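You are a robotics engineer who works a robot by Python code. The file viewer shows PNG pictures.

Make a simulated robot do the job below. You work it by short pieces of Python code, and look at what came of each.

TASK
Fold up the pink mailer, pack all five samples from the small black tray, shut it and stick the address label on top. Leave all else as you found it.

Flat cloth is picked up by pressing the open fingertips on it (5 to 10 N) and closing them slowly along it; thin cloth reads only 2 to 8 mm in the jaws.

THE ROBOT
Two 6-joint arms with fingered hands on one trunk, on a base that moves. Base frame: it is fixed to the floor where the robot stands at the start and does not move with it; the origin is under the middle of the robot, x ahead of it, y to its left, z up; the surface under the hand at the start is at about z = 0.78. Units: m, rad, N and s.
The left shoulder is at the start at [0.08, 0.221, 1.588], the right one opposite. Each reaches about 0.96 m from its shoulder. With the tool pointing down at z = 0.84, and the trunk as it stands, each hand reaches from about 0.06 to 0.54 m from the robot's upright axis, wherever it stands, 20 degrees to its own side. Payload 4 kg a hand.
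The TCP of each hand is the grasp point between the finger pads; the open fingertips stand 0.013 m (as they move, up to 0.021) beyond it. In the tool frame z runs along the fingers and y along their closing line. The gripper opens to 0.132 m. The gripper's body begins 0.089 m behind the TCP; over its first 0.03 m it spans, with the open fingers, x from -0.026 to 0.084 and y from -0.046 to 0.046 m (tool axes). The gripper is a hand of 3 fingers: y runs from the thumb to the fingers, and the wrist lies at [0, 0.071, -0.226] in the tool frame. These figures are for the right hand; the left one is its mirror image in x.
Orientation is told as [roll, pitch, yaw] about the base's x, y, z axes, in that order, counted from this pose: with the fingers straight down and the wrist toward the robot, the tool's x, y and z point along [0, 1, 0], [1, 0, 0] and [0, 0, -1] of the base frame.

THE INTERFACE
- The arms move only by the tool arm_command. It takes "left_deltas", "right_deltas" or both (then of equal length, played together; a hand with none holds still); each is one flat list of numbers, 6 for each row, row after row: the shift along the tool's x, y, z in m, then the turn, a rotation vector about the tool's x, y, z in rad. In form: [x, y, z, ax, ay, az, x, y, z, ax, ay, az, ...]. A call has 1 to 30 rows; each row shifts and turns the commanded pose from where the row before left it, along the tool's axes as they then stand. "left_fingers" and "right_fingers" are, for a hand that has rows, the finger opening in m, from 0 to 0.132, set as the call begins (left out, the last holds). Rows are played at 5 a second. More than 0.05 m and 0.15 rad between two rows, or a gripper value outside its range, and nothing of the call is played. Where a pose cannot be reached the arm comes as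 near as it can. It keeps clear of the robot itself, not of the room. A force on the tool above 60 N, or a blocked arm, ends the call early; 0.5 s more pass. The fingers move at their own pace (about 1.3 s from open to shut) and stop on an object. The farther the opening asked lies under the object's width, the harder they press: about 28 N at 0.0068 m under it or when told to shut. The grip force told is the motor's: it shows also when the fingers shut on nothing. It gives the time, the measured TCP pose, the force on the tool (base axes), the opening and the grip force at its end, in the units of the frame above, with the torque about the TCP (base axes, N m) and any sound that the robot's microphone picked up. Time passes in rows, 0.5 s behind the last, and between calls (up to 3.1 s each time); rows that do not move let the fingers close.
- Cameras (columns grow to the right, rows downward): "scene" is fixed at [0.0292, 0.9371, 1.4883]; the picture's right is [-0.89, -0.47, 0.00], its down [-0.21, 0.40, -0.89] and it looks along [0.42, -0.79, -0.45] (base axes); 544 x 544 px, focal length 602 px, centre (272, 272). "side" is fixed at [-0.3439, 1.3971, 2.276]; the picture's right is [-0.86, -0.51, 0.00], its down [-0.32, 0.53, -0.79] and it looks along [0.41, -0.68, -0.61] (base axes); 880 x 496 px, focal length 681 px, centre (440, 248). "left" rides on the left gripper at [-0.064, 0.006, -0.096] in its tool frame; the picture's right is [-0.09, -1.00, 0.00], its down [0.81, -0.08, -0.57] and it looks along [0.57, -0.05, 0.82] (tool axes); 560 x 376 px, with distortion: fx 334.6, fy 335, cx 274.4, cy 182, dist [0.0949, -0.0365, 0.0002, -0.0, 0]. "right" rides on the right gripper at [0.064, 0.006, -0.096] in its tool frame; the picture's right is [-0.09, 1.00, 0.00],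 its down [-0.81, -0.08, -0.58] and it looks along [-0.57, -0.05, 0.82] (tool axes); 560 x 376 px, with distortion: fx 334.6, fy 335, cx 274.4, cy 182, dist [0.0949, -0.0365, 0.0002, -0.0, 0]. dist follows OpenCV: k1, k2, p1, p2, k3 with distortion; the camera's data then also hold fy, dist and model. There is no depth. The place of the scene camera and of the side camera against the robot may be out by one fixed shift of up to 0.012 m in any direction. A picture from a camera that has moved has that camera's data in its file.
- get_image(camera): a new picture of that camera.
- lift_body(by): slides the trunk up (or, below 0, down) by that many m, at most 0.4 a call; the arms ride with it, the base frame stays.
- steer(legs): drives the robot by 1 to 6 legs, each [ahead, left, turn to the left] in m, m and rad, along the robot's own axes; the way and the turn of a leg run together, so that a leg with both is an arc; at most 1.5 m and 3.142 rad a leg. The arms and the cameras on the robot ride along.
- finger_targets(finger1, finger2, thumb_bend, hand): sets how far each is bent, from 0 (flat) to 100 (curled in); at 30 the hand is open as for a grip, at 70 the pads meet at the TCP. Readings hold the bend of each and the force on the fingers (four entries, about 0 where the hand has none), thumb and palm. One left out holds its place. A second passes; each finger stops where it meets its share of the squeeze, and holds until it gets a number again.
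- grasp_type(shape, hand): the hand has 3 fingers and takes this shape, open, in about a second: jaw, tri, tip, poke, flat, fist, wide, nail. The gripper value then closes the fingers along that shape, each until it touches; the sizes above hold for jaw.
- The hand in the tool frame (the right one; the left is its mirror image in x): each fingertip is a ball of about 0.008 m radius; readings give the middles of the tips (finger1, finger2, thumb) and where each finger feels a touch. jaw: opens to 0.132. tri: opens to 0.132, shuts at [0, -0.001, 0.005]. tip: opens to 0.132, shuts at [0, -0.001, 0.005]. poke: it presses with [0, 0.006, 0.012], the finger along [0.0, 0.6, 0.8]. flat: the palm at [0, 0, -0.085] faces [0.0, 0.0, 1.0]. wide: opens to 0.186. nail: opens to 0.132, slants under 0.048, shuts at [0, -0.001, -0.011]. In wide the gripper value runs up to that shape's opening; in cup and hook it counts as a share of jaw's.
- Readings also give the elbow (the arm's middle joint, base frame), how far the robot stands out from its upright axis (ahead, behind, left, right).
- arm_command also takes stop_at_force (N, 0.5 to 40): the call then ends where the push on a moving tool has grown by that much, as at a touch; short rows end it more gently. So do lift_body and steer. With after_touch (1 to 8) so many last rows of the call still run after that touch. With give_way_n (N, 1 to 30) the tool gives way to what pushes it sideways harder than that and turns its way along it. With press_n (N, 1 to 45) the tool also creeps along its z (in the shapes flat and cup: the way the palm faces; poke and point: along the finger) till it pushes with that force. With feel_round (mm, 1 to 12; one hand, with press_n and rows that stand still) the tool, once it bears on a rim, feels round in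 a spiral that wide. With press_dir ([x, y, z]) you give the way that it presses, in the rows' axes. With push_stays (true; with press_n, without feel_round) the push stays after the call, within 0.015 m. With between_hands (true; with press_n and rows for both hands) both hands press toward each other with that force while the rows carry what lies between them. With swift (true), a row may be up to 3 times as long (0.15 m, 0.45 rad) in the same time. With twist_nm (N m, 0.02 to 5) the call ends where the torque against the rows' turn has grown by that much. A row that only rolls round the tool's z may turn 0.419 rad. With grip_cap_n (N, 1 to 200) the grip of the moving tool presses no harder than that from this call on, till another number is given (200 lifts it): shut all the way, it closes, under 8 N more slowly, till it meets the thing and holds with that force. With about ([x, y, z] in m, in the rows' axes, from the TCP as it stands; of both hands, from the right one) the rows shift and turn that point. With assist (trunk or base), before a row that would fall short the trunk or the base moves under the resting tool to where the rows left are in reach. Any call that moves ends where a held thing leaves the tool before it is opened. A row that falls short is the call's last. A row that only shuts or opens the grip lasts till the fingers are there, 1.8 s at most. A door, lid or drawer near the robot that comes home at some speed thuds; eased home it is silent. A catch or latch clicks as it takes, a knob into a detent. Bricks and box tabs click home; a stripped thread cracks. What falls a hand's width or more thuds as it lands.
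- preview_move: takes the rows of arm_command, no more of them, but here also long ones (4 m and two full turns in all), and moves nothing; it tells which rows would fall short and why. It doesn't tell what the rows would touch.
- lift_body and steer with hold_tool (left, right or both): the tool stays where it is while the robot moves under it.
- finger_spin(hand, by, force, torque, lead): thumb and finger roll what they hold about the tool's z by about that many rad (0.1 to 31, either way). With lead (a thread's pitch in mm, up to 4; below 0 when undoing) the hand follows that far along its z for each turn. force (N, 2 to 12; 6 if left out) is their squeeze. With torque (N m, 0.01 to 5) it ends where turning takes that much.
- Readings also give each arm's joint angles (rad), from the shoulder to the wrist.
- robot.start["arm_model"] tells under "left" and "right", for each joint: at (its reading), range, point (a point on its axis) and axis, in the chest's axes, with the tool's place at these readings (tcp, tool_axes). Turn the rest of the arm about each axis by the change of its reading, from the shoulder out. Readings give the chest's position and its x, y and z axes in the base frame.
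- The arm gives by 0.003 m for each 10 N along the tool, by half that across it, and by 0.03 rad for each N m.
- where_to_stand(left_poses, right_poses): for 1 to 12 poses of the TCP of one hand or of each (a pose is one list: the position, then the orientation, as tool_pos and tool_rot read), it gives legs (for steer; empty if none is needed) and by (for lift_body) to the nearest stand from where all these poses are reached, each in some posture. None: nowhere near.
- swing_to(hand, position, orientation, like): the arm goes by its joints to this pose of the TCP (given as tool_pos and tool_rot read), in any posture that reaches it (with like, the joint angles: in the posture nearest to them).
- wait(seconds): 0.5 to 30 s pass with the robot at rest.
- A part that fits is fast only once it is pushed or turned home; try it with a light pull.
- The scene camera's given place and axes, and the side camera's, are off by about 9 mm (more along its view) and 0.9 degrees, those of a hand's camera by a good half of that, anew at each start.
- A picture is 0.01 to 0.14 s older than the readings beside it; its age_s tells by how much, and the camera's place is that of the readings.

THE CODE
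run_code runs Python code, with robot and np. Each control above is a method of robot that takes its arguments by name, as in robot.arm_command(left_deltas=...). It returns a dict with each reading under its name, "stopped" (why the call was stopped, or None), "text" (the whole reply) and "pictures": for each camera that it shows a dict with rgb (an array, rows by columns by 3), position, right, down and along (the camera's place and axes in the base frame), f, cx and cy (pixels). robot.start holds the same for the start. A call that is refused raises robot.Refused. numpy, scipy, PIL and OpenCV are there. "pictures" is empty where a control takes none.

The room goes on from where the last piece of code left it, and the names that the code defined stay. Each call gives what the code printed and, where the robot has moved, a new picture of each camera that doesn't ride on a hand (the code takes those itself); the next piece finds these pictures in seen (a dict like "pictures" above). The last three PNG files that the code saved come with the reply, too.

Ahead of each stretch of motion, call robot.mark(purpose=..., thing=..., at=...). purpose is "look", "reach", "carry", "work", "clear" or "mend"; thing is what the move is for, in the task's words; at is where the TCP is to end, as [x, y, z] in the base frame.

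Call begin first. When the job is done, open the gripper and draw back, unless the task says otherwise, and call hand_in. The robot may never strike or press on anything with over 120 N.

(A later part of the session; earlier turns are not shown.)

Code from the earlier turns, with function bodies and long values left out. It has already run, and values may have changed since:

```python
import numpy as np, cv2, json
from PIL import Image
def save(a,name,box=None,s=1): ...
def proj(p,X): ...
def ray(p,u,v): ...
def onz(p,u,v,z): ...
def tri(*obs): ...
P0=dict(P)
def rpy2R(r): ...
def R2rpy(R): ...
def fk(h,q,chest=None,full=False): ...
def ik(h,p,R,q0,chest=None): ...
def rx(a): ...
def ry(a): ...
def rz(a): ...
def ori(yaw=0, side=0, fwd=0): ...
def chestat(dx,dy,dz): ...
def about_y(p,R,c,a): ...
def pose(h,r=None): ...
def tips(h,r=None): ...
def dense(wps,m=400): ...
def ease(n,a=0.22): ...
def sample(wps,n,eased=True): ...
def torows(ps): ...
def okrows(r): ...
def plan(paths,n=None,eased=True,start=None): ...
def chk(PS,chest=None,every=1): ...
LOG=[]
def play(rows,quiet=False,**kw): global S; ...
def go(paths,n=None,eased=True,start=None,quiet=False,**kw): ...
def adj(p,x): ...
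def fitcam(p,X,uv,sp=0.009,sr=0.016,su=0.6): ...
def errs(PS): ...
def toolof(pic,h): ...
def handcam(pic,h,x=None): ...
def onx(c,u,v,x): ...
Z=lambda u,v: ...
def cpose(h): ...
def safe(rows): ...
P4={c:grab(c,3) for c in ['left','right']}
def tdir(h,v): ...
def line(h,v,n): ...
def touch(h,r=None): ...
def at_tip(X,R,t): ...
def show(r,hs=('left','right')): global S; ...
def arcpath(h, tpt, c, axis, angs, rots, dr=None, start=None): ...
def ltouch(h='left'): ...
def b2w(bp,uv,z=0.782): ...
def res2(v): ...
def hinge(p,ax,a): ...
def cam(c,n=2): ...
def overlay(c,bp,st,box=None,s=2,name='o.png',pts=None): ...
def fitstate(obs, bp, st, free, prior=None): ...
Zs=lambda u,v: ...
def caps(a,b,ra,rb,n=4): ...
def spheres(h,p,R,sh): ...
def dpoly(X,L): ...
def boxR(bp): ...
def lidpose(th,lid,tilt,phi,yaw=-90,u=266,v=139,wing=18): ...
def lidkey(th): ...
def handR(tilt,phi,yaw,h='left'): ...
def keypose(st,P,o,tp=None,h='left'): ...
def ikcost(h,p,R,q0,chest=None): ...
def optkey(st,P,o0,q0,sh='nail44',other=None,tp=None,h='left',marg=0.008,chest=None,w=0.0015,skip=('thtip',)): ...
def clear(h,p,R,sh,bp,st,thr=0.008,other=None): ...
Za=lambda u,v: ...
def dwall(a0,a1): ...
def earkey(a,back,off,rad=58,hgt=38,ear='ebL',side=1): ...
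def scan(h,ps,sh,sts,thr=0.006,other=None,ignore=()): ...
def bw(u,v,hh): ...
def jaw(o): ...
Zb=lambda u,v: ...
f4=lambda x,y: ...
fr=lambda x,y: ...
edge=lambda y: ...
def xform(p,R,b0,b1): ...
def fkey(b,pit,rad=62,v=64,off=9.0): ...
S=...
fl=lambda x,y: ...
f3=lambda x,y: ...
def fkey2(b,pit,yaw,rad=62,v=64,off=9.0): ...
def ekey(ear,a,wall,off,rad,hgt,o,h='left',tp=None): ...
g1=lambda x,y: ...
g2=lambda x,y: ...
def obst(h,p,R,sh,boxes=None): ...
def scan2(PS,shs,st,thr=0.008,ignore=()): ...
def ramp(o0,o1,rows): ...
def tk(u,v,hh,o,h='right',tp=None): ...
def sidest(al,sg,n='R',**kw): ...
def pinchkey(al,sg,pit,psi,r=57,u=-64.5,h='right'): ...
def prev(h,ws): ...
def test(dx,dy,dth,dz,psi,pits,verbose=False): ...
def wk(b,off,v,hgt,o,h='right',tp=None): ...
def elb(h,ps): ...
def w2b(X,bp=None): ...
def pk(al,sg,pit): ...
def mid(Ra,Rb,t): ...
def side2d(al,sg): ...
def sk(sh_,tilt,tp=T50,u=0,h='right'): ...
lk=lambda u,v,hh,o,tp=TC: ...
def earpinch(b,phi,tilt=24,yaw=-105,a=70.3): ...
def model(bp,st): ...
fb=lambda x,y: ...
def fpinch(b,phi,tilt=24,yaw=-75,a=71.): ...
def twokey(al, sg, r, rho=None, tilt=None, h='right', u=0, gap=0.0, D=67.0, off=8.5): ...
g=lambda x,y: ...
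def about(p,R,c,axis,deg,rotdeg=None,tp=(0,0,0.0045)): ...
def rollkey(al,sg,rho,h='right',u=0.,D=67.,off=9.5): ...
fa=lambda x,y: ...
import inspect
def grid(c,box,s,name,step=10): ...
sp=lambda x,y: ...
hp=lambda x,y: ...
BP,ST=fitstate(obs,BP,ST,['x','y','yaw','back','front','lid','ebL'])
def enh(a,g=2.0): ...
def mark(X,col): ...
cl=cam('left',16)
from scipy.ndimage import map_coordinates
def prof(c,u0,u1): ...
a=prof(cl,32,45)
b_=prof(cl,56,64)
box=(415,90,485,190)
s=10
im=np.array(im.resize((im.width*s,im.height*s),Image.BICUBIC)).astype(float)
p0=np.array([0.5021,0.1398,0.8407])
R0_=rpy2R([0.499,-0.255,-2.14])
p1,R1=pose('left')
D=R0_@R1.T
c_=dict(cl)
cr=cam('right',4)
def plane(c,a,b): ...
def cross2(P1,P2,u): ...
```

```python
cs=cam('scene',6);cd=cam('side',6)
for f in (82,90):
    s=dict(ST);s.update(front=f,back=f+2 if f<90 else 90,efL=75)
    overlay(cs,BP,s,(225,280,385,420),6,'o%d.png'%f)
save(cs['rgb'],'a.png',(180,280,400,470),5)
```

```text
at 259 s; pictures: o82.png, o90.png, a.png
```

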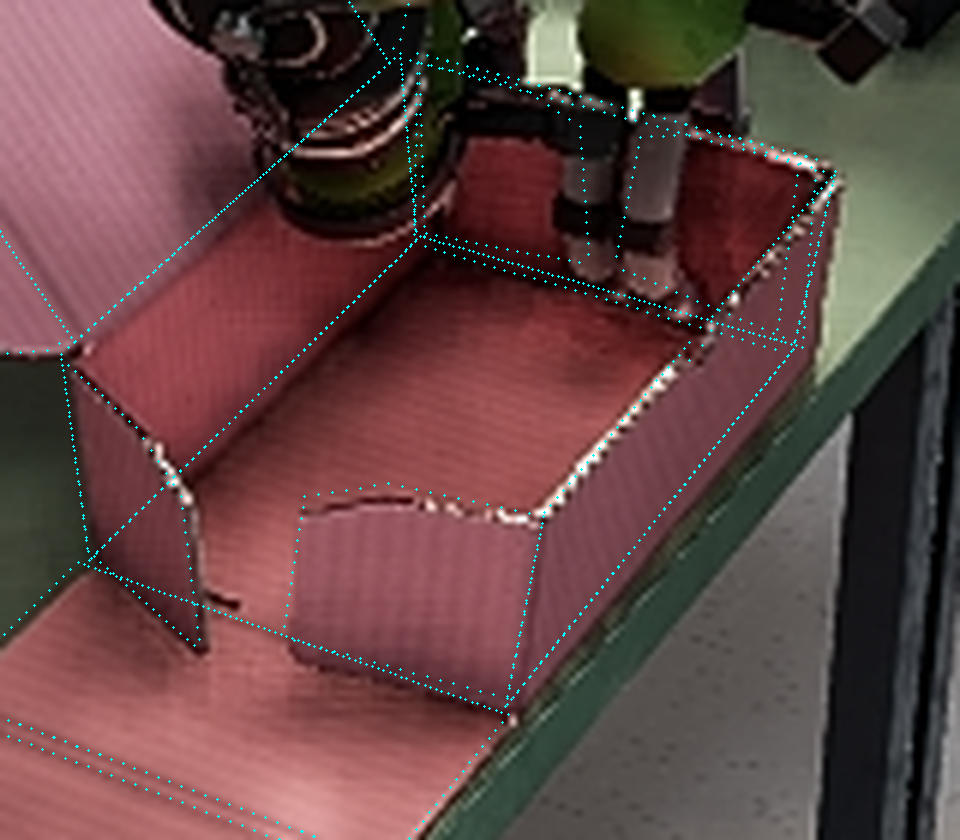

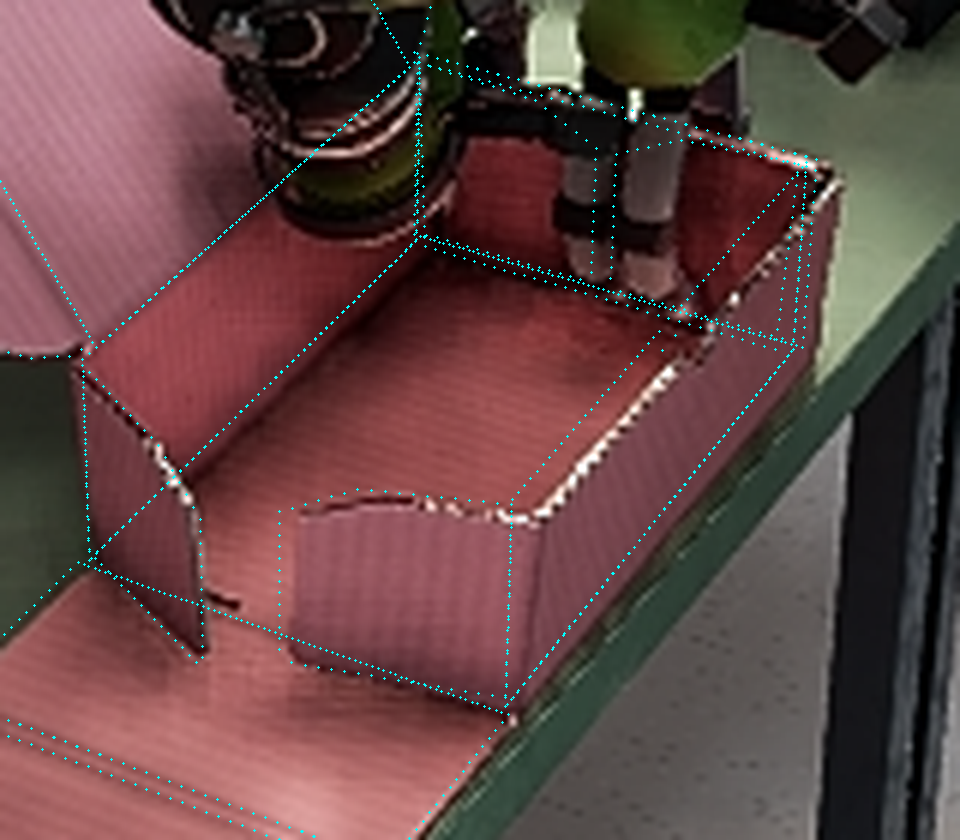

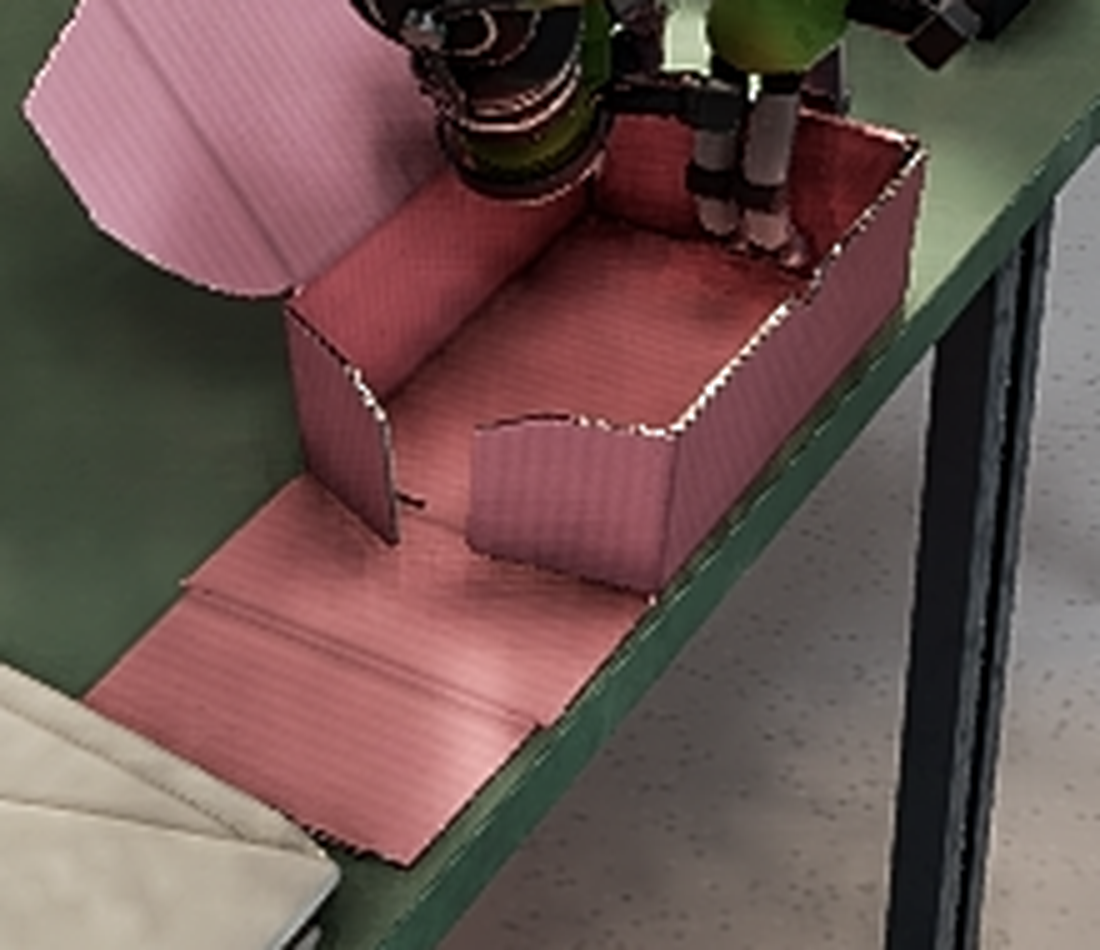

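```python
r=robot.lift_body(by=-0.04,hold_tool='both');LOG.append({k:v for k,v in r.items() if k!='pictures'});show(r)
if not r['stopped']:
    r=play({'right':np.zeros((3,6))},grip_cap_n=4);show(S,('left',))
    cl=cam('left',8);print([np.round(w2b(t,BP),1).tolist() for t in tips('left')])
    save(enh(cl['rgb']),'b.png',(380,70,540,230),6)
```

```text
t 261.7 stopped None
left pos [0.5071, -0.1058, 0.8637] rot [  0.7 -68.7 -84.7] F [-6.0, 2.7, 30.2] T [-0.09, 0.02, 0.04] open 0.0003 grip 28.3
    ff [21.1, 23.2, 0.0, 0.0, 0.1, 0.1] bend [72.0, 72.0, 75.0] q [-0.265, 0.871, 0.0, 0.031, 0.654, -0.822, -1.644]
    tips [[0.4957, -0.1124, 0.8659], [0.5192, -0.1083, 0.8669], [0.5072, -0.1057, 0.8691]] touch [array([ 0.4985, -0.1104,  0.864 ]), array([ 0.5165, -0.1088,  0.8641]), None]
right pos [0.4325, -0.1115, 0.8026] rot [ 0.1 -0.2 86.9] F [4.8, -0.8, 0.5] T [0.02, 0.01, -0.07] open 0.0108 grip 27.7
    ff [12.4, 10.7, 0.0, 0.1, 23.8, 0.0] bend [68.0, 68.0, 75.0] q [-0.353, 0.433, 0.0, 0.909, -0.63, -1.648, -1.11]
    tips [[0.4212, -0.0977, 0.7981], [0.4453, -0.0994, 0.799], [0.4324, -0.1184, 0.8004]] touch [array([ 0.4211, -0.1027,  0.7981]), array([ 0.4446, -0.1031,  0.7989]), array([ 0.4326, -0.1125,  0.8004])]
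  > left hand out of reach, approached as far as the arm can: row 1
  > stops so far: 1, the hardest at 66 N
t 263.7 stopped None
right pos [0.4311, -0.11, 0.8018] rot [ 0.2 -0.1 86.9] F [1.3, -0.4, 0.0] T [0.02, -0.02, -0.02] open 0.0102 grip 3.7
    ff [1.4, 0.7, 0.1, 0.1, 2.5, 0.0] bend [67.0, 66.0, 69.0] q [-0.353, 0.433, 0.0, 0.911, -0.632, -1.648, -1.112]
    tips [[0.4198, -0.0955, 0.7974], [0.444, -0.0962, 0.7964], [0.4303, -0.1188, 0.7983]] touch [array([ 0.4194, -0.1017,  0.7973]), array([ 0.4432, -0.103 ,  0.7971]), array([ 0.4309, -0.1124,  0.7993])]
  > stops so far: 1, the hardest at 66 N
t 263.7 stopped None
left pos [0.5065, -0.1046, 0.8617] rot [  0.7 -68.7 -84.8] F [-5.4, 3.6, 27.5] T [-0.18, 0.0, -0.02] open 0.0003 grip 5.2
    ff [14.7, 16.9, 0.0, 0.1, 16.1, 0.0] bend [70.0, 71.0, 74.0] q [-0.264, 0.827, 0.0, 0.117, 0.634, -0.857, -1.613]
    tips [[0.496, -0.1137, 0.8675], [0.5196, -0.1105, 0.8673], [0.5058, -0.1063, 0.8674]] touch [array([ 0.4972, -0.1111,  0.8639]), array([ 0.5162, -0.1115,  0.8647]), array([ 0.5064, -0.1104,  0.8654])]
  > stops so far: 1, the hardest at 66 N
[[42.9, -117.2, 87.5], [66.4, -113.1, 87.3], [52.5, -109.4, 87.4]]
at 264 s; pictures: scene, side, b.png
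```

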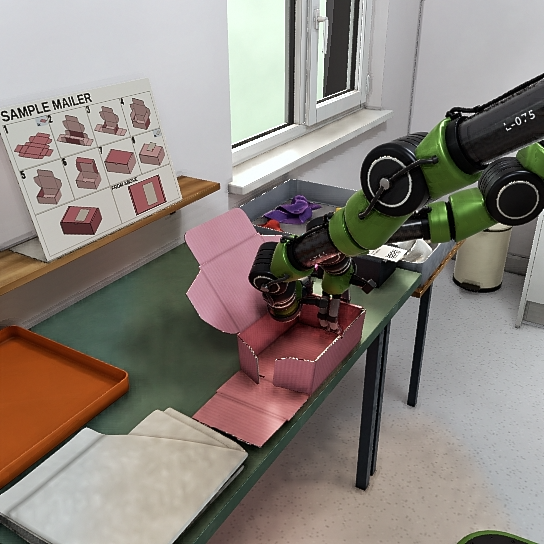

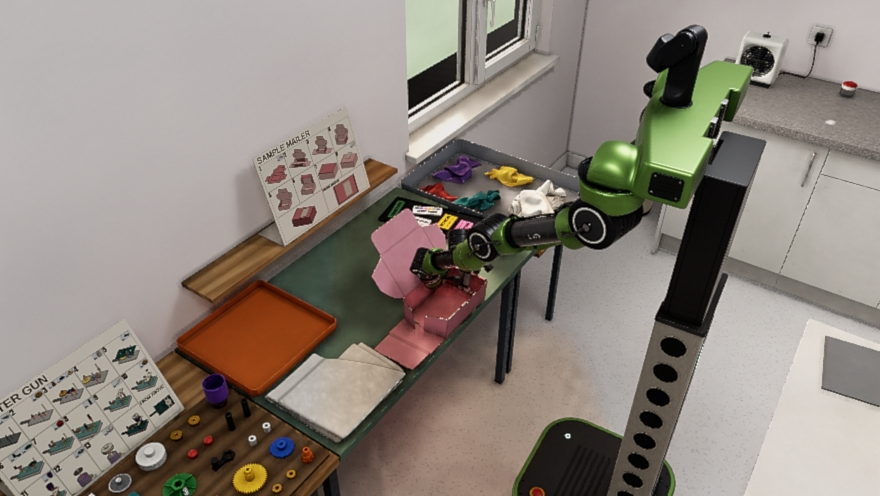

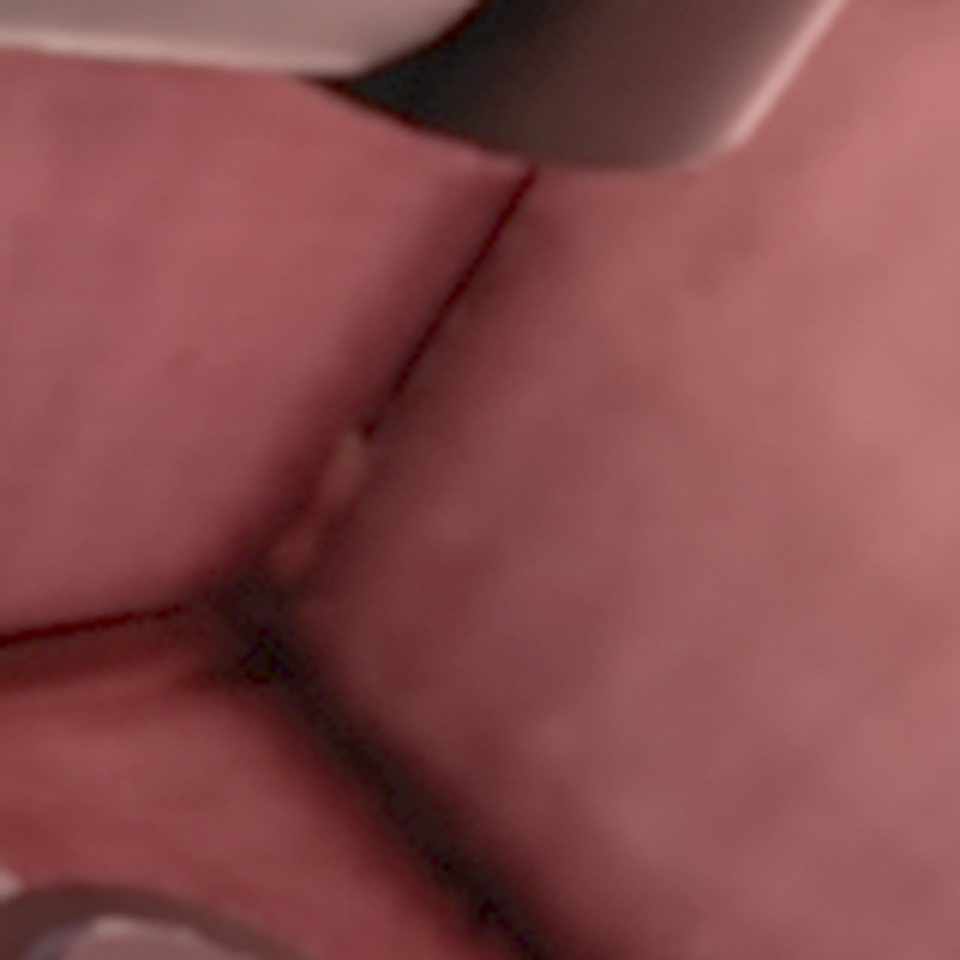

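```python
print(S['text'])
cs=cam('scene',6);cl=cam('left',12);cr=cam('right',3)
overlay(cs,BP,ST,(180,280,400,470),5,'a.png');save(enh(cl['rgb'],1.6),'b.png',None,2);save(cr['rgb'],'c.png',None,2)
a=prof(cl,32,45);b_=prof(cl,56,64)
for v,x,y in list(zip(a[0],a[1],b_[1]))[8:]: print(v,np.round(x),np.round(y))
```

```text
t: 263.7
left_tool_pos: [0.5065, -0.1046, 0.8617]
left_tool_rot: [0.013, -1.199, -1.48]
left_contact_force: [-5.4, 3.6, 27.5]
left_mean force: [-6.07, 2.54, 28.43]
left_still pressing with: 30
left_wrist_torque: [-0.18, 0.0, -0.02]
left_opening: 0.0003
left_grip_force: 5.2
left_shape: jaw
left_bend: [70.0, 71.0, 74.0]
left_finger forces: [14.7, 16.9, 0.0, 0.1, 16.1, 0.0]
left_fingertips: [[-0.0114, 0.0084, 0.0053], [0.0125, 0.0078, 0.0047], [-0.0008, 0.0059, -0.0006]]
left_touch: [[-0.0099, 0.0041, 0.0043], [0.0089, 0.0056, 0.0063], [-0.0007, 0.0055, 0.004]]
left_joint angles: [-0.264, 0.827, 0.0, 0.117, 0.634, -0.857, -1.613]
left_elbow: [0.2418, 0.143, 1.2399]
right_tool_pos: [0.4311, -0.11, 0.8018]
right_tool_rot: [0.003, -0.001, 1.516]
right_contact_force: [1.3, -0.4, 0.0]
right_mean force: [3.09, -0.22, 0.24]
right_wrist_torque: [0.02, -0.02, -0.02]
right_opening: 0.0102
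right_grip_force: 3.7
right_shape: jaw
right_bend: [67.0, 66.0, 69.0]
right_finger forces: [1.4, 0.7, 0.1, 0.1, 2.5, 0.0]
right_fingertips: [[0.0121, 0.0139, 0.0045], [-0.0121, 0.0145, 0.0054], [0.0003, -0.0088, 0.0035]]
right_touch: [[0.0121, 0.0076, 0.0045], [-0.0117, 0.0076, 0.0047], [0.0001, -0.0024, 0.0025]]
right_joint angles: [-0.353, 0.433, 0.0, 0.911, -0.632, -1.648, -1.112]
right_elbow: [0.129, -0.1545, 1.1437]
right joints allow a turn about the tool's z of: [4.363, -1.745]
trunk travel left (down, up): [-0.719, 0.121]
robot x, y, heading: [-0.1303, -0.0033, 0.004]
stands out: [0.667, 0.29, 0.31, 0.312]
chest position: [-0.1298, -0.0002, 1.4668]
chest axes: [[1.0, 0.0043, 0.0002], [-0.0043, 1.0, -0.0008], [-0.0002, 0.0008, 1.0]]
stops so far: 1, the hardest at 66 N
-118.0 [86. 25. 26.] [62. 14. 16.]
-117.5 [82. 23. 25.] [57. 11. 13.]
-117.0 [78. 21. 23.] [51.  9. 11.]
-116.5 [73. 19. 21.] [46.  8.  9.]
-116.0 [67. 16. 18.] [41.  6.  7.]
-115.5 [62. 14. 16.] [36.  5.  6.]
-115.0 [57. 12. 14.] [32.  4.  5.]
-114.5 [53. 11. 12.] [28.  3.  4.]
-114.0 [49.  9. 11.] [25.  3.  3.]
-113.5 [45.  8.  9.] [23.  2.  2.]
-113.0 [41.  7.  8.] [24.  2.  3.]
-112.5 [36.  6.  7.] [27.  3.  3.]
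-112.0 [30.  5.  5.] [30.  4.  4.]
-111.5 [22.  2.  3.] [32.  5.  5.]
-111.0 [18.  1.  1.] [31.  5.  5.]
-110.5 [21.  3.  3.] [28.  4.  4.]
-110.0 [26.  5.  5.] [25.  3.  3.]
-109.5 [31.  6.  6.] [22.  3.  3.]
-109.0 [33.  6.  6.] [21.  3.  3.]
-108.5 [37.  7.  7.] [23.  3.  3.]
-108.0 [40.  8.  8.] [25.  4.  4.]
-107.5 [43.  9.  9.] [27.  5.  4.]
-107.0 [47. 10. 11.] [29.  5.  5.]
-106.5 [51. 12. 12.] [31.  6.  6.]
-106.0 [54. 13. 14.] [33.  6.  6.]
-105.5 [58. 15. 15.] [35.  7.  7.]
-105.0 [61. 16. 17.] [38.  8.  8.]
-104.5 [64. 18. 18.] [40.  9.  9.]
-104.0 [68. 20. 20.] [42.  9. 10.]
-103.5 [71. 21. 22.] [45. 10. 10.]
-103.0 [74. 22. 23.] [46. 11. 11.]
-102.5 [76. 24. 24.] [47. 11. 12.]
at 264 s; pictures: a.png, b.png, c.png
```

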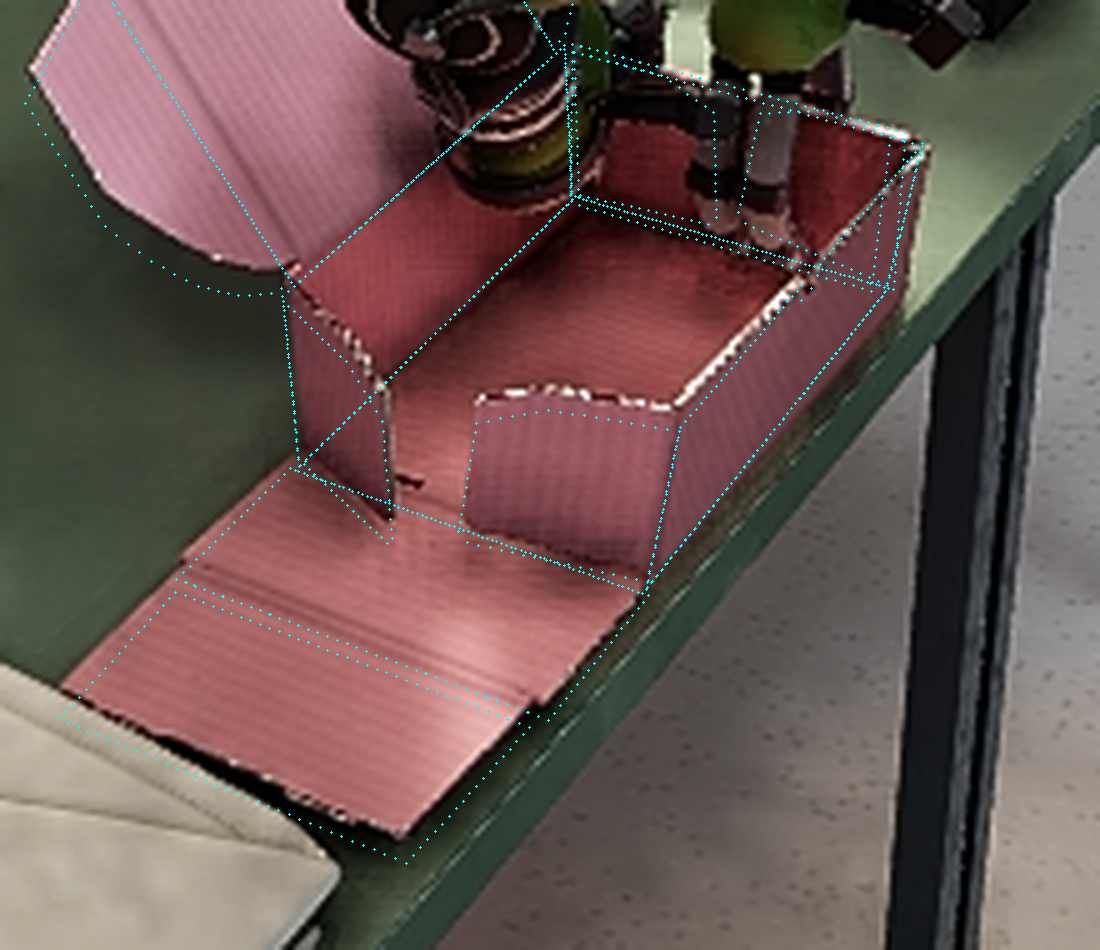

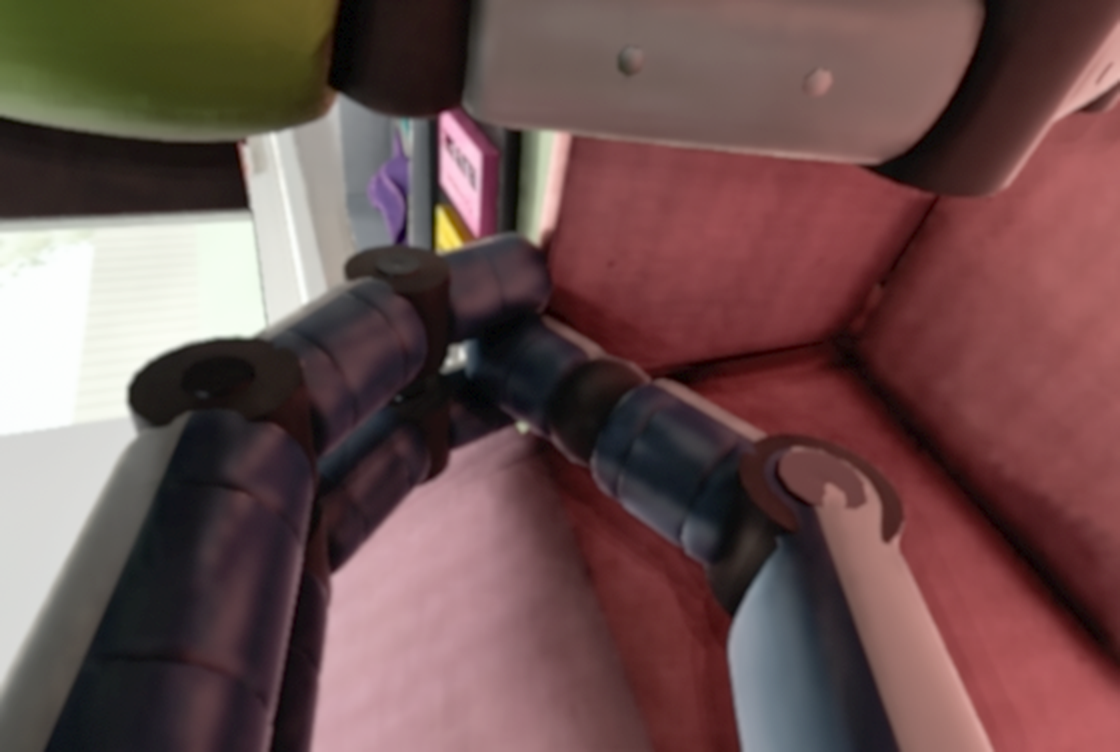

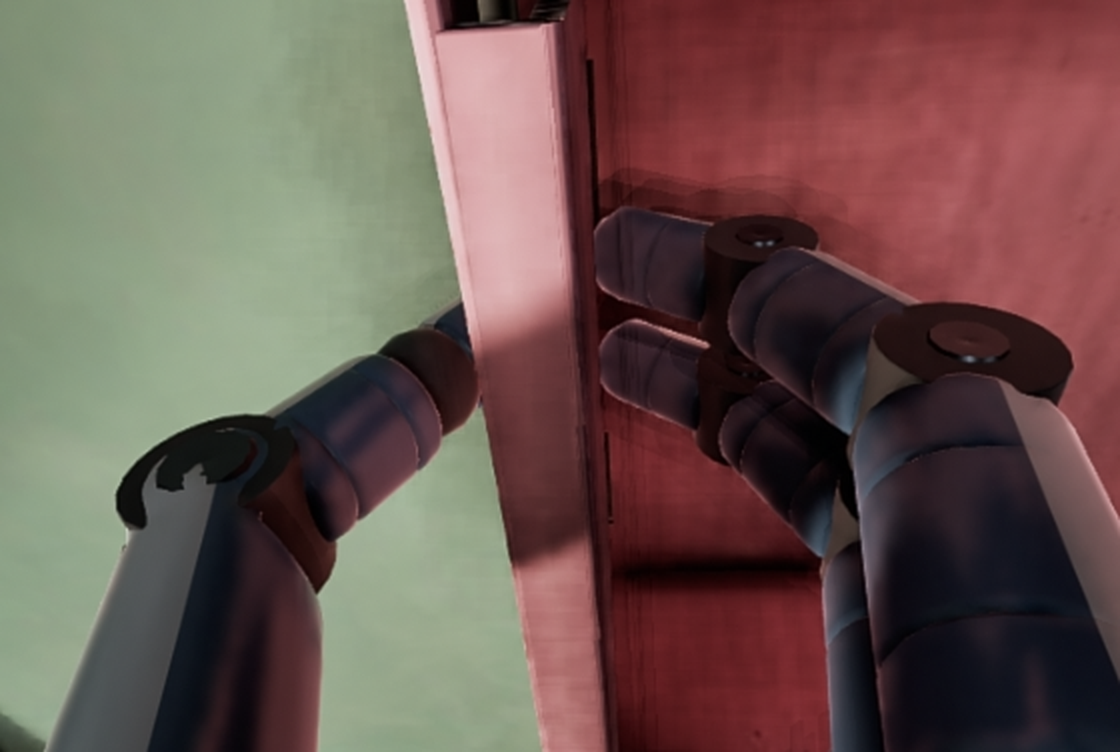

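```python
def camat(h,p0,rpy,c):
    p1,R1=pose(h);D=rpy2R(rpy)@R1.T;c_=dict(c);c_['position']=np.array(p0)+D@(c['position']-p1)
    for k in('right','down','along'): c_[k]=D@c[k]
    return c_
L={r['t']:r for r in LOG[-12:]}
print(list(L))
def onv(c,q,v):
    d=ray(c,*q);n=boxR(BP)[:,1];X0=bw(0,v,0);return c['position']+d*((X0-c['position'])@n)/(d@n)
for t,dot,se,top in [(253.5,(717,270),(952,284),(700,150)),(256.7,(650,281),(380*2+452/3,140+447/3),(613,165)),(257.6,(636,273),(760+412/3,140+440/3),(600,153)),(258.9,(633,273),(760+402/3,140+432/3),(599,147)),(263.7,(612,264),(760+368/3,140+435/3),(572,135))]:
    c_=camat('left',L[t]['left_tool_pos'],L[t]['left_tool_rot'],cl)
    s_=w2b(onz(c_,*hp(*se),0.783),BP)
    print(t,'slot end',np.round(s_,1),'dot',np.round(w2b(onv(c_,hp(*dot),-111.5),BP),1),'top',np.round(w2b(onv(c_,hp(*top),-111.5),BP),1))
save(enh(cr['rgb']),'a.png',(260,0,330,130),8)
for nm,Lq,Rq in [('inner corner',[(572,135),(553,232)],[(560,30),(598,750)]),('outer',[(556,132),(540,230)],[(405,0),(538,750)])]:
    print(nm,cross2(plane(cl,hp(*Lq[0]),hp(*Lq[1])),plane(cr,hp(*Rq[0]),hp(*Rq[1])),15))
```

```text
[234.6, 239.5, 245.8, 247.4, 250.9, 253.5, 254.4, 256.7, 257.6, 258.9, 261.7, 263.7]
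253.5 slot end [  49.9 -109.3    3. ] dot [  39.7 -111.5   71. ] top [  14.5 -111.5   84.1]
256.7 slot end [  51.5 -111.7    3. ] dot [  40.7 -111.5   72.2] top [  17.8 -111.5   85. ]
257.6 slot end [  50.  -111.3    3. ] dot [  38.4 -111.5   70.8] top [  15.4 -111.5   82.9]
258.9 slot end [  50.1 -111.1    3. ] dot [  39.4 -111.5   70.6] top [  15.1 -111.5   82.7]
263.7 slot end [  50.8 -111.2    3. ] dot [  37.8 -111.5   71.8] top [  14.3 -111.5   83.7]
inner corner [  15.  -115.7   81.6]
outer [  15.  -123.3   80.9]
at 264 s; pictures: a.png
```

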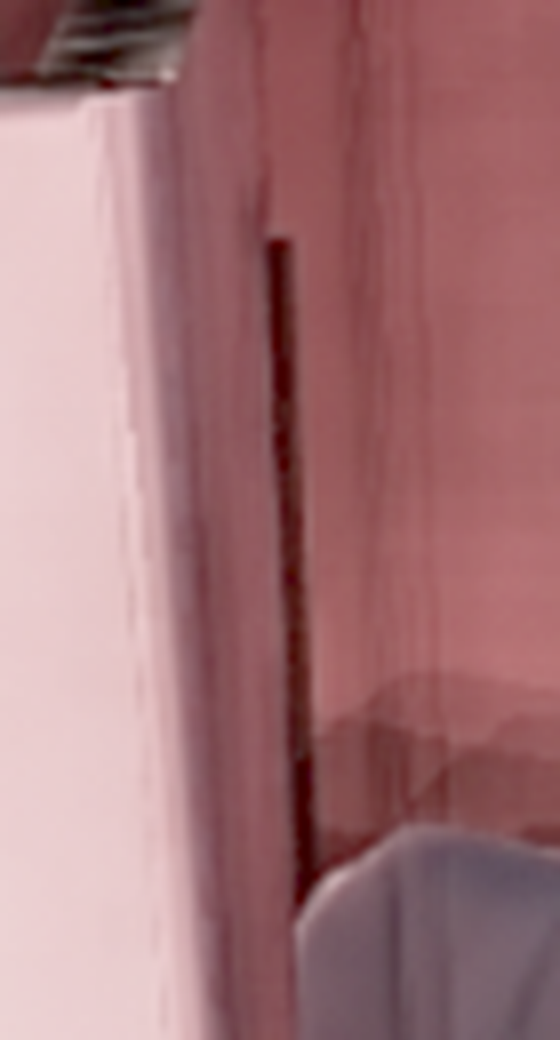

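```python
ims=[];names=[]
for k in ['P0','P1','P2','P3','P4','pic','plA','prA','plW','c4']:
    v=globals()[k]
    for kk,c in (v.items() if 'rgb' not in v else [('',v)]):
        if c['rgb'].shape[0]==376:
            a=c['rgb'].copy();cv2.putText(a,k+kk,(5,20),0,0.7,(255,255,0),2);ims.append(a);names.append(k+kk)
print(names)
while len(ims)%3: ims.append(np.zeros_like(ims[0]))
Image.fromarray(np.vstack([np.hstack(ims[i:i+3]) for i in range(0,len(ims),3)])).save('a.png')
```

```text
['P0left', 'P0right', 'P1left', 'P1right', 'P2left', 'P2right', 'P3left', 'P3right', 'P4left', 'P4right', 'pic', 'plA', 'prA', 'plW', 'c4']
at 264 s; pictures: a.png
```

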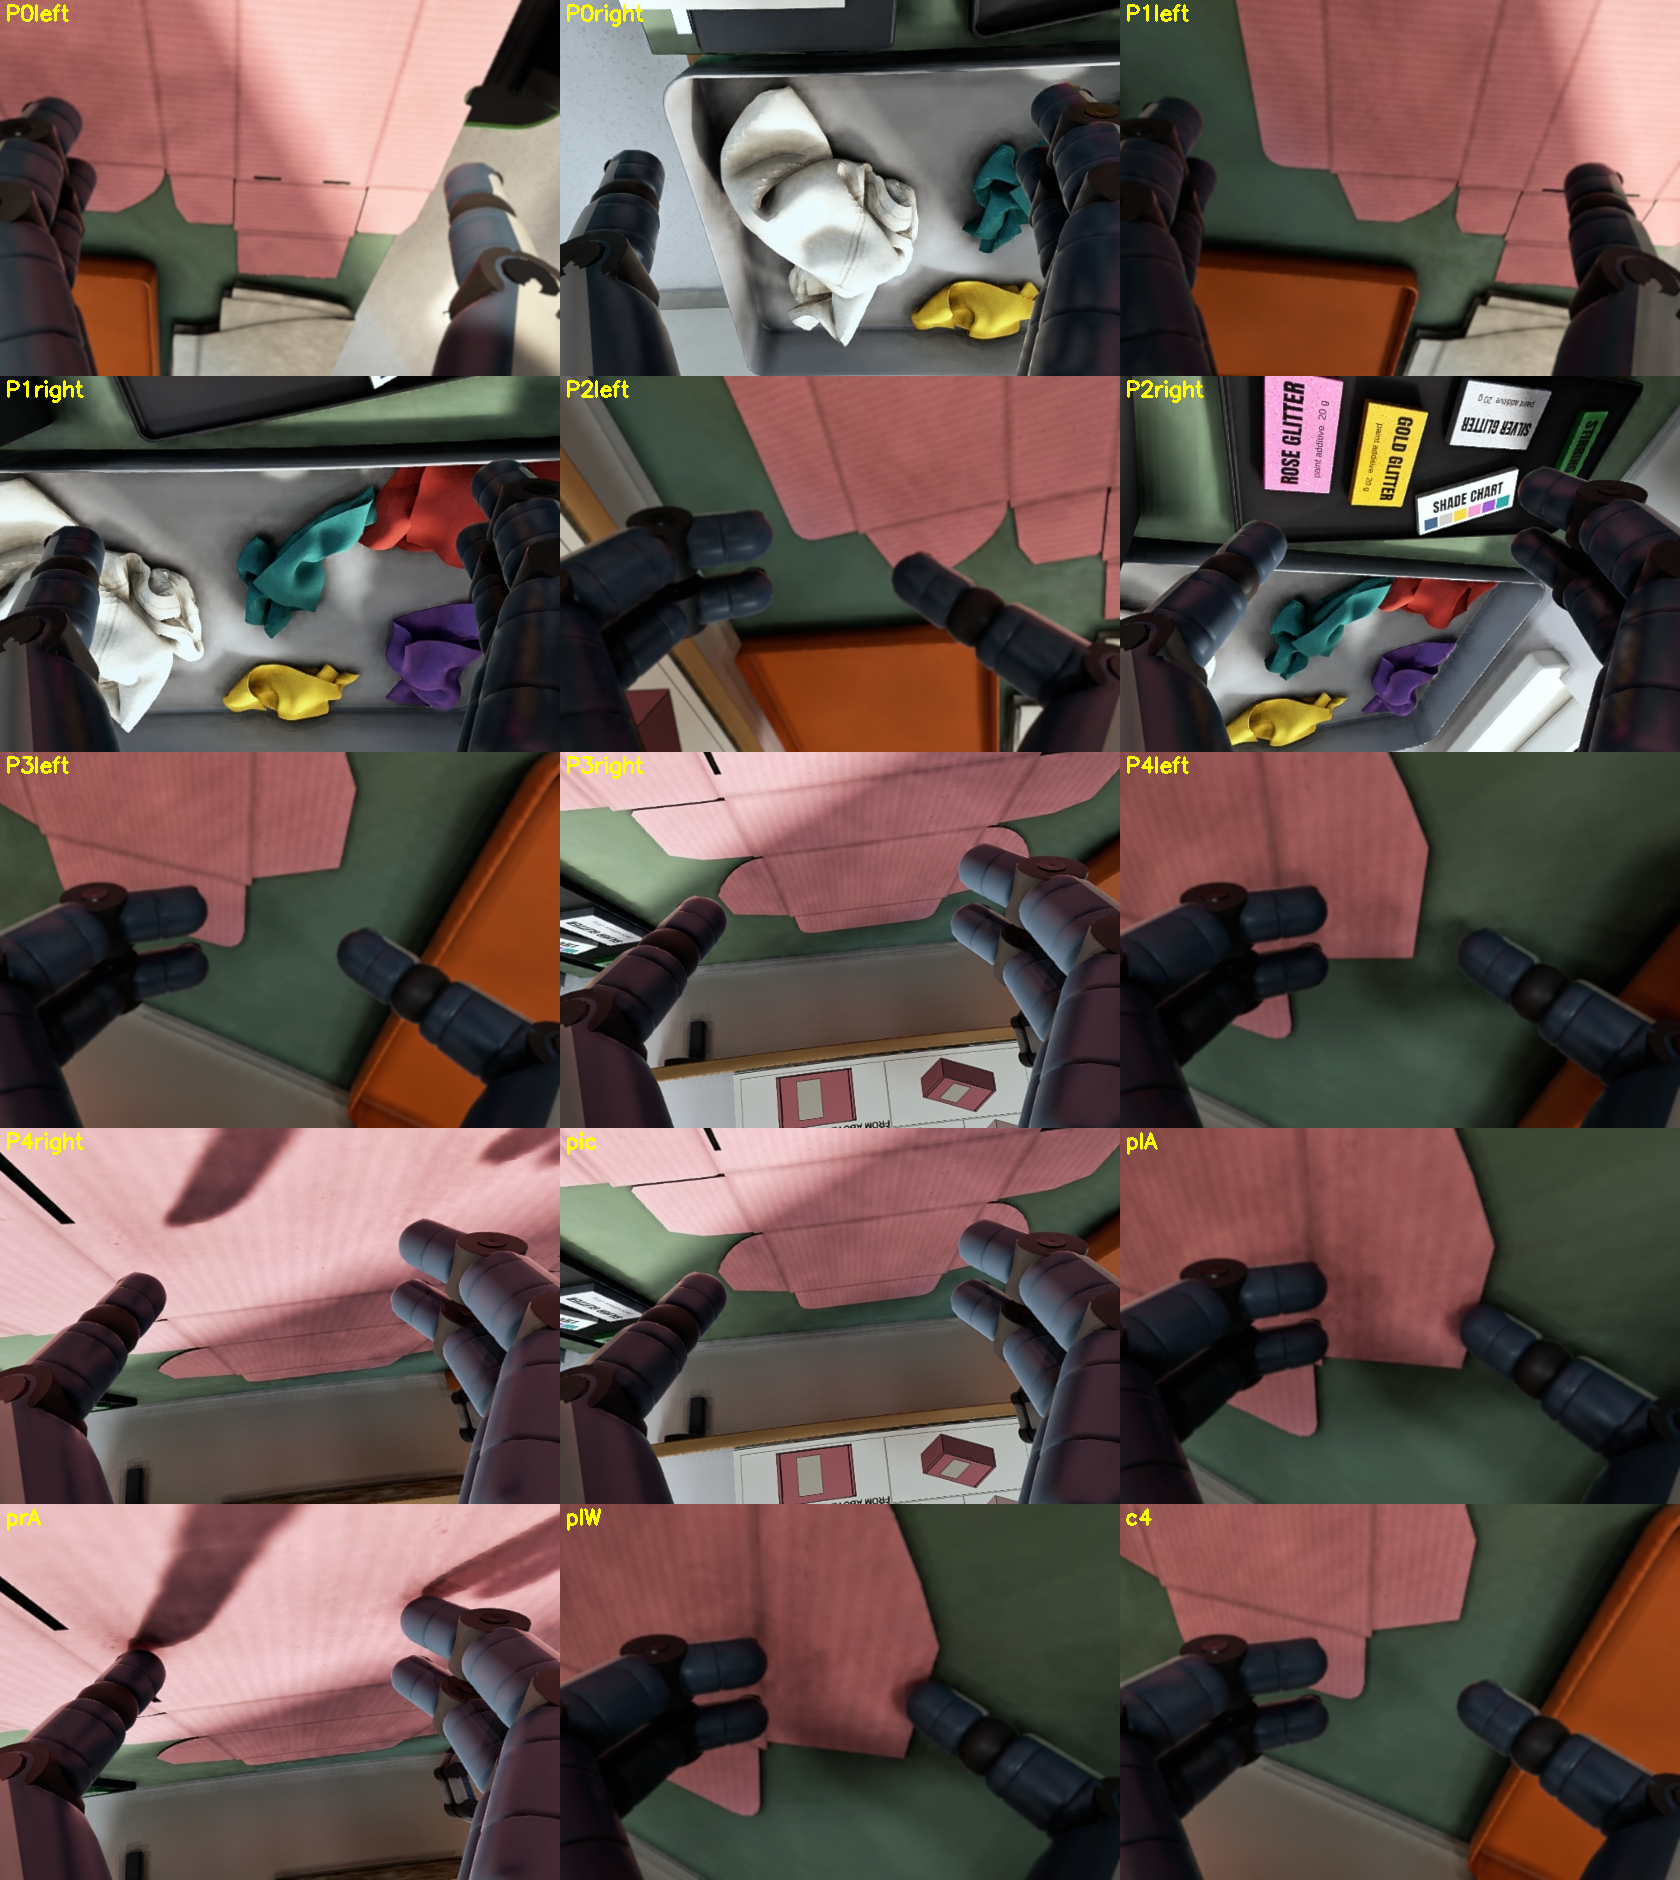

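```python
c=handcam(P4['right'],'right');c2=handcam(P0['left'],'left')
save(c['rgb'],'a.png',(0,20,100,110),10);save(c2['rgb'],'b.png',(225,165,385,295),7)
print(c['position'],c2['position'])
```

```text
[ 0.39714703 -0.06596847  0.85981716] [ 0.56849755 -0.12564351  1.10708317]
at 264 s; pictures: a.png, b.png
```

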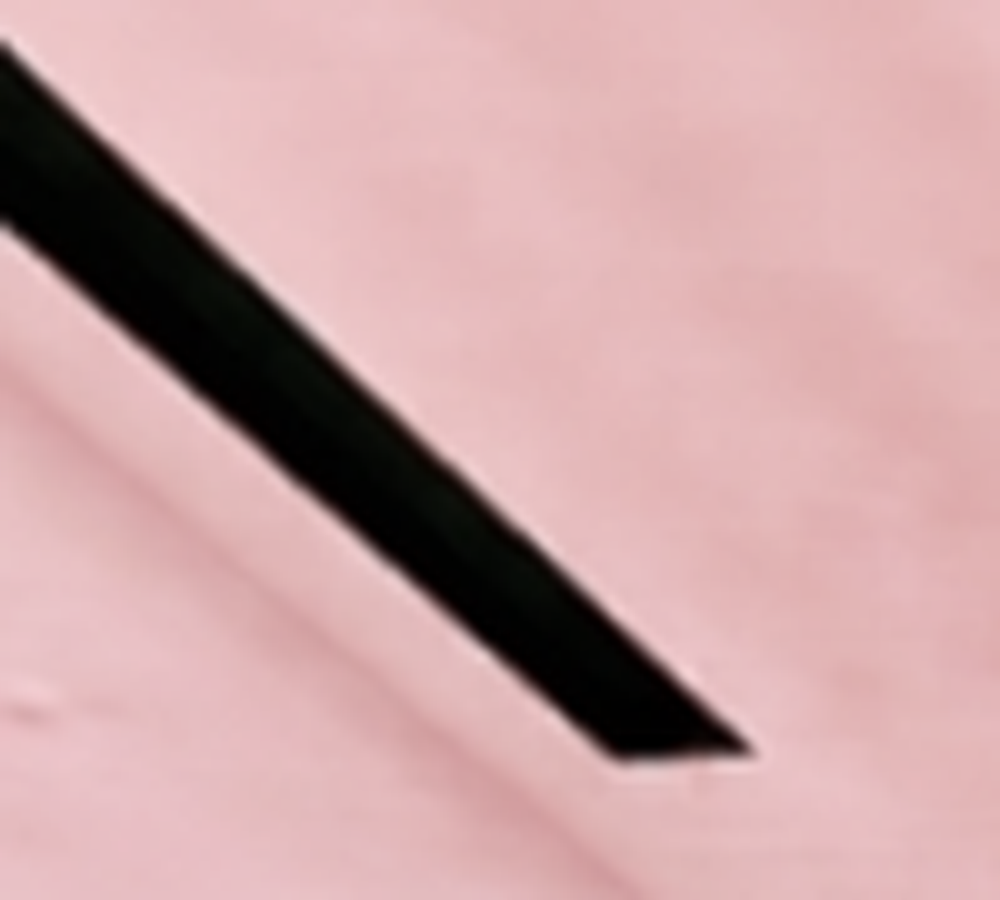

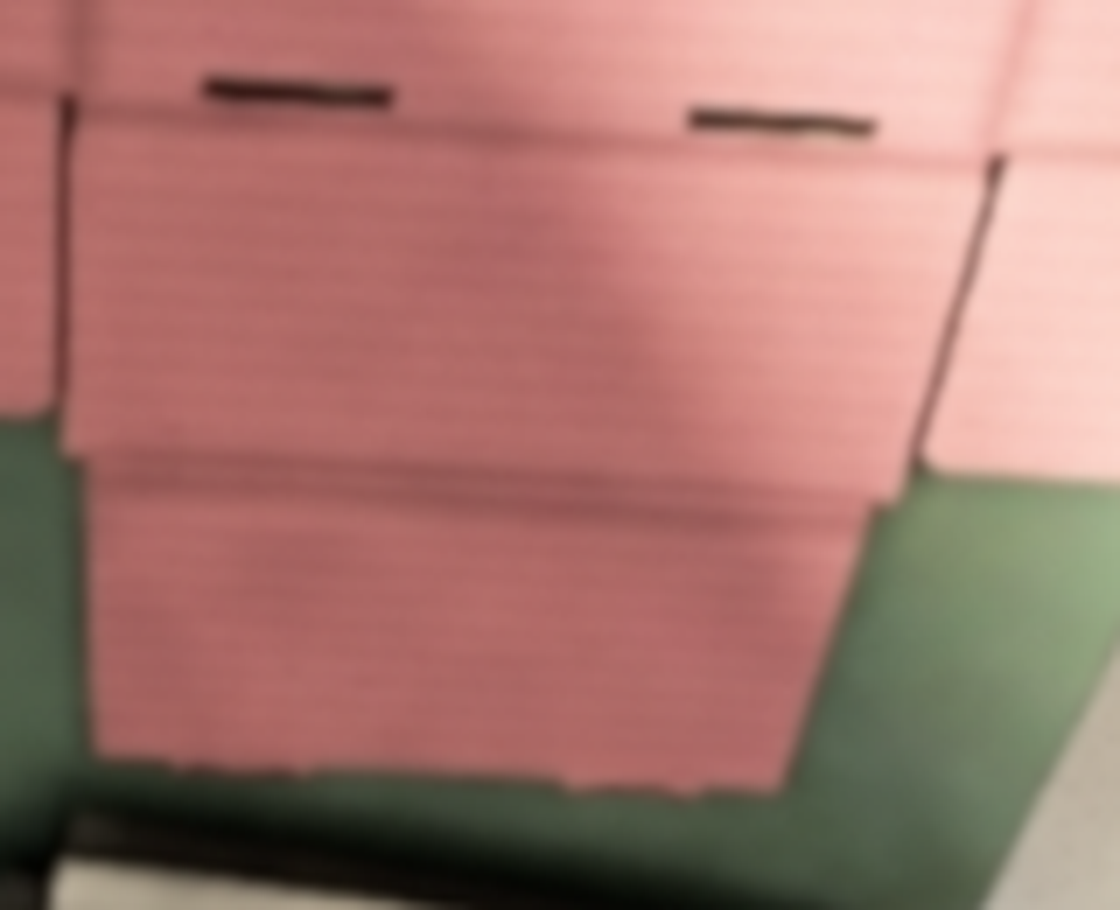

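```python
f1=lambda x,y:onz(c,x/10-0.5,20+y/10-0.5,0.7825)
A,B,C_,D_,E_,F_=f1(0,43),f1(760,756),f1(0,222),f1(618,765),f1(0,378),f1(630,885)
e=(B-A)/np.linalg.norm(B-A);n=np.cross(e,[0,0,1])
print([round(float((X-A)@n*1000),2) for X in (B,C_,D_,E_,F_)])
f2=lambda x,y:onz(c2,225+x/7-0.5,165+y/7-0.5,0.7825)
A,B=f2(100,112),f2(950,160);e=(B-A)/np.linalg.norm(B-A);n=np.cross(e,[0,0,1])
for nm,q in [('slot',(300,92)),('slot',(780,122)),('c1',(75,460)),('c1',(890,505)),('c1',(500,482)),('c2',(500,510)),('end',(130,758)),('end',(440,775)),('end',(740,792)),('tab',(240,776)),('tab',(630,796))]:
    print(nm,round(float((f2(*q)-A)@n*1000),1))
```

```text
[0.0, 4.58, 4.6, 9.04, 8.56]
slot -6.4
slot -5.8
c1 79.6
c1 80.2
c1 79.8
c2 87.0
end 161.8
end 162.8
end 163.3
tab 165.9
tab 166.4
at 264 s; pictures: none, as the robot has not moved
```

```python
pL,RL=pose('left')
up=RL.T@np.array([-0.001,0.0015,0.0045])
r=play({'left':np.array([list(up)+[0,0,0]]*2+[[0]*6]*2,float)},grip_cap_n=28,left_fingers=0.0);show(S,('right',))
r=robot.lift_body(by=-0.04,hold_tool='both');LOG.append({k:v for k,v in r.items() if k!='pictures'});show(r)
cl=cam('left',12);cr=cam('right',3);print([np.round(w2b(t,BP),1).tolist() for t in tips('left')])
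save(enh(cl['rgb'],1.6),'a.png',None,2);save(enh(cl['rgb']),'b.png',(380,70,540,230),6);save(cr['rgb'],'c.png',None,2)
```

```text
t 264.8 stopped None
left pos [0.5074, -0.1043, 0.8617] rot [  0.7 -68.7 -84.7] F [0.5, 1.6, 14.6] T [-0.12, 0.0, 0.02] open 0.0003 grip 12.6
    ff [8.9, 0.0, 0.0, 0.0, 0.0, 0.1] bend [69.0, 71.0, 74.0] q [-0.262, 0.876, 0.0, 0.01, 0.665, -0.81, -1.66]
    tips [[0.4965, -0.1151, 0.8662], [0.5207, -0.11, 0.8661], [0.5066, -0.1045, 0.8661]] touch [array([ 0.4982, -0.113 ,  0.8622]), None, None]
  > left hand out of reach, approached as far as the arm can: row 2 (row 2: joint 3 at its end (1 is at the shoulder); short by 0.005 m and 0.0 rad)
  > stops so far: 1, the hardest at 66 N
t 264.8 stopped None
right pos [0.4311, -0.1112, 0.8013] rot [ 0.2 -0.1 86.9] F [-0.1, -0.4, 1.3] T [0.02, 0.0, -0.02] open 0.0099 grip 4.0
    ff [1.4, 0.7, 0.0, 0.0, 2.7, 0.0] bend [67.0, 66.0, 69.0] q [-0.354, 0.428, 0.0, 0.922, -0.632, -1.653, -1.114]
    tips [[0.4198, -0.0967, 0.7969], [0.444, -0.0974, 0.7959], [0.431, -0.1199, 0.7993]] touch [array([ 0.4195, -0.1027,  0.796 ]), array([ 0.4431, -0.1046,  0.7967]), array([ 0.4305, -0.113 ,  0.7977])]
  > left hand out of reach, approached as far as the arm can: row 2 (row 2: joint 3 at its end (1 is at the shoulder); short by 0.005 m and 0.0 rad)
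  > stops so far: 1, the hardest at 66 N
t 265.8 stopped None
left pos [0.5077, -0.1043, 0.8619] rot [  1.  -69.  -84.9] F [-1.8, 2.2, 19.4] T [-0.21, -0.04, 0.07] open 0.0003 grip 20.7
    ff [12.0, 17.7, 0.0, 0.1, 0.0, 0.0] bend [70.0, 71.0, 75.0] q [-0.26, 0.878, 0.0, 0.014, 0.667, -0.813, -1.66]
    tips [[0.4972, -0.1138, 0.8669], [0.521, -0.11, 0.8664], [0.5074, -0.1042, 0.8668]] touch [array([ 0.4983, -0.112 ,  0.8633]), array([ 0.5178, -0.1135,  0.8633]), None]
right pos [0.431, -0.111, 0.8014] rot [ 0.2 -0.1 86.9] F [0.7, -1.0, 0.5] T [0.03, -0.05, 0.0] open 0.0097 grip 3.9
    ff [1.5, 0.7, 0.0, 0.1, 2.7, 0.0] bend [66.0, 66.0, 69.0] q [-0.353, 0.428, 0.0, 0.927, -0.632, -1.656, -1.115]
    tips [[0.4202, -0.0966, 0.7966], [0.4439, -0.0972, 0.796], [0.4309, -0.1197, 0.7994]] touch [array([ 0.4196, -0.1024,  0.7963]), array([ 0.4421, -0.1048,  0.7966]), array([ 0.431 , -0.1133,  0.7979])]
  > left hand out of reach, approached as far as the arm can: row 1
  > stops so far: 1, the hardest at 66 N
[[44.1, -117.3, 86.9], [67.8, -112.5, 86.4], [53.9, -107.2, 86.8]]
at 266 s; pictures: scene, side, a.png, b.png, c.png
```

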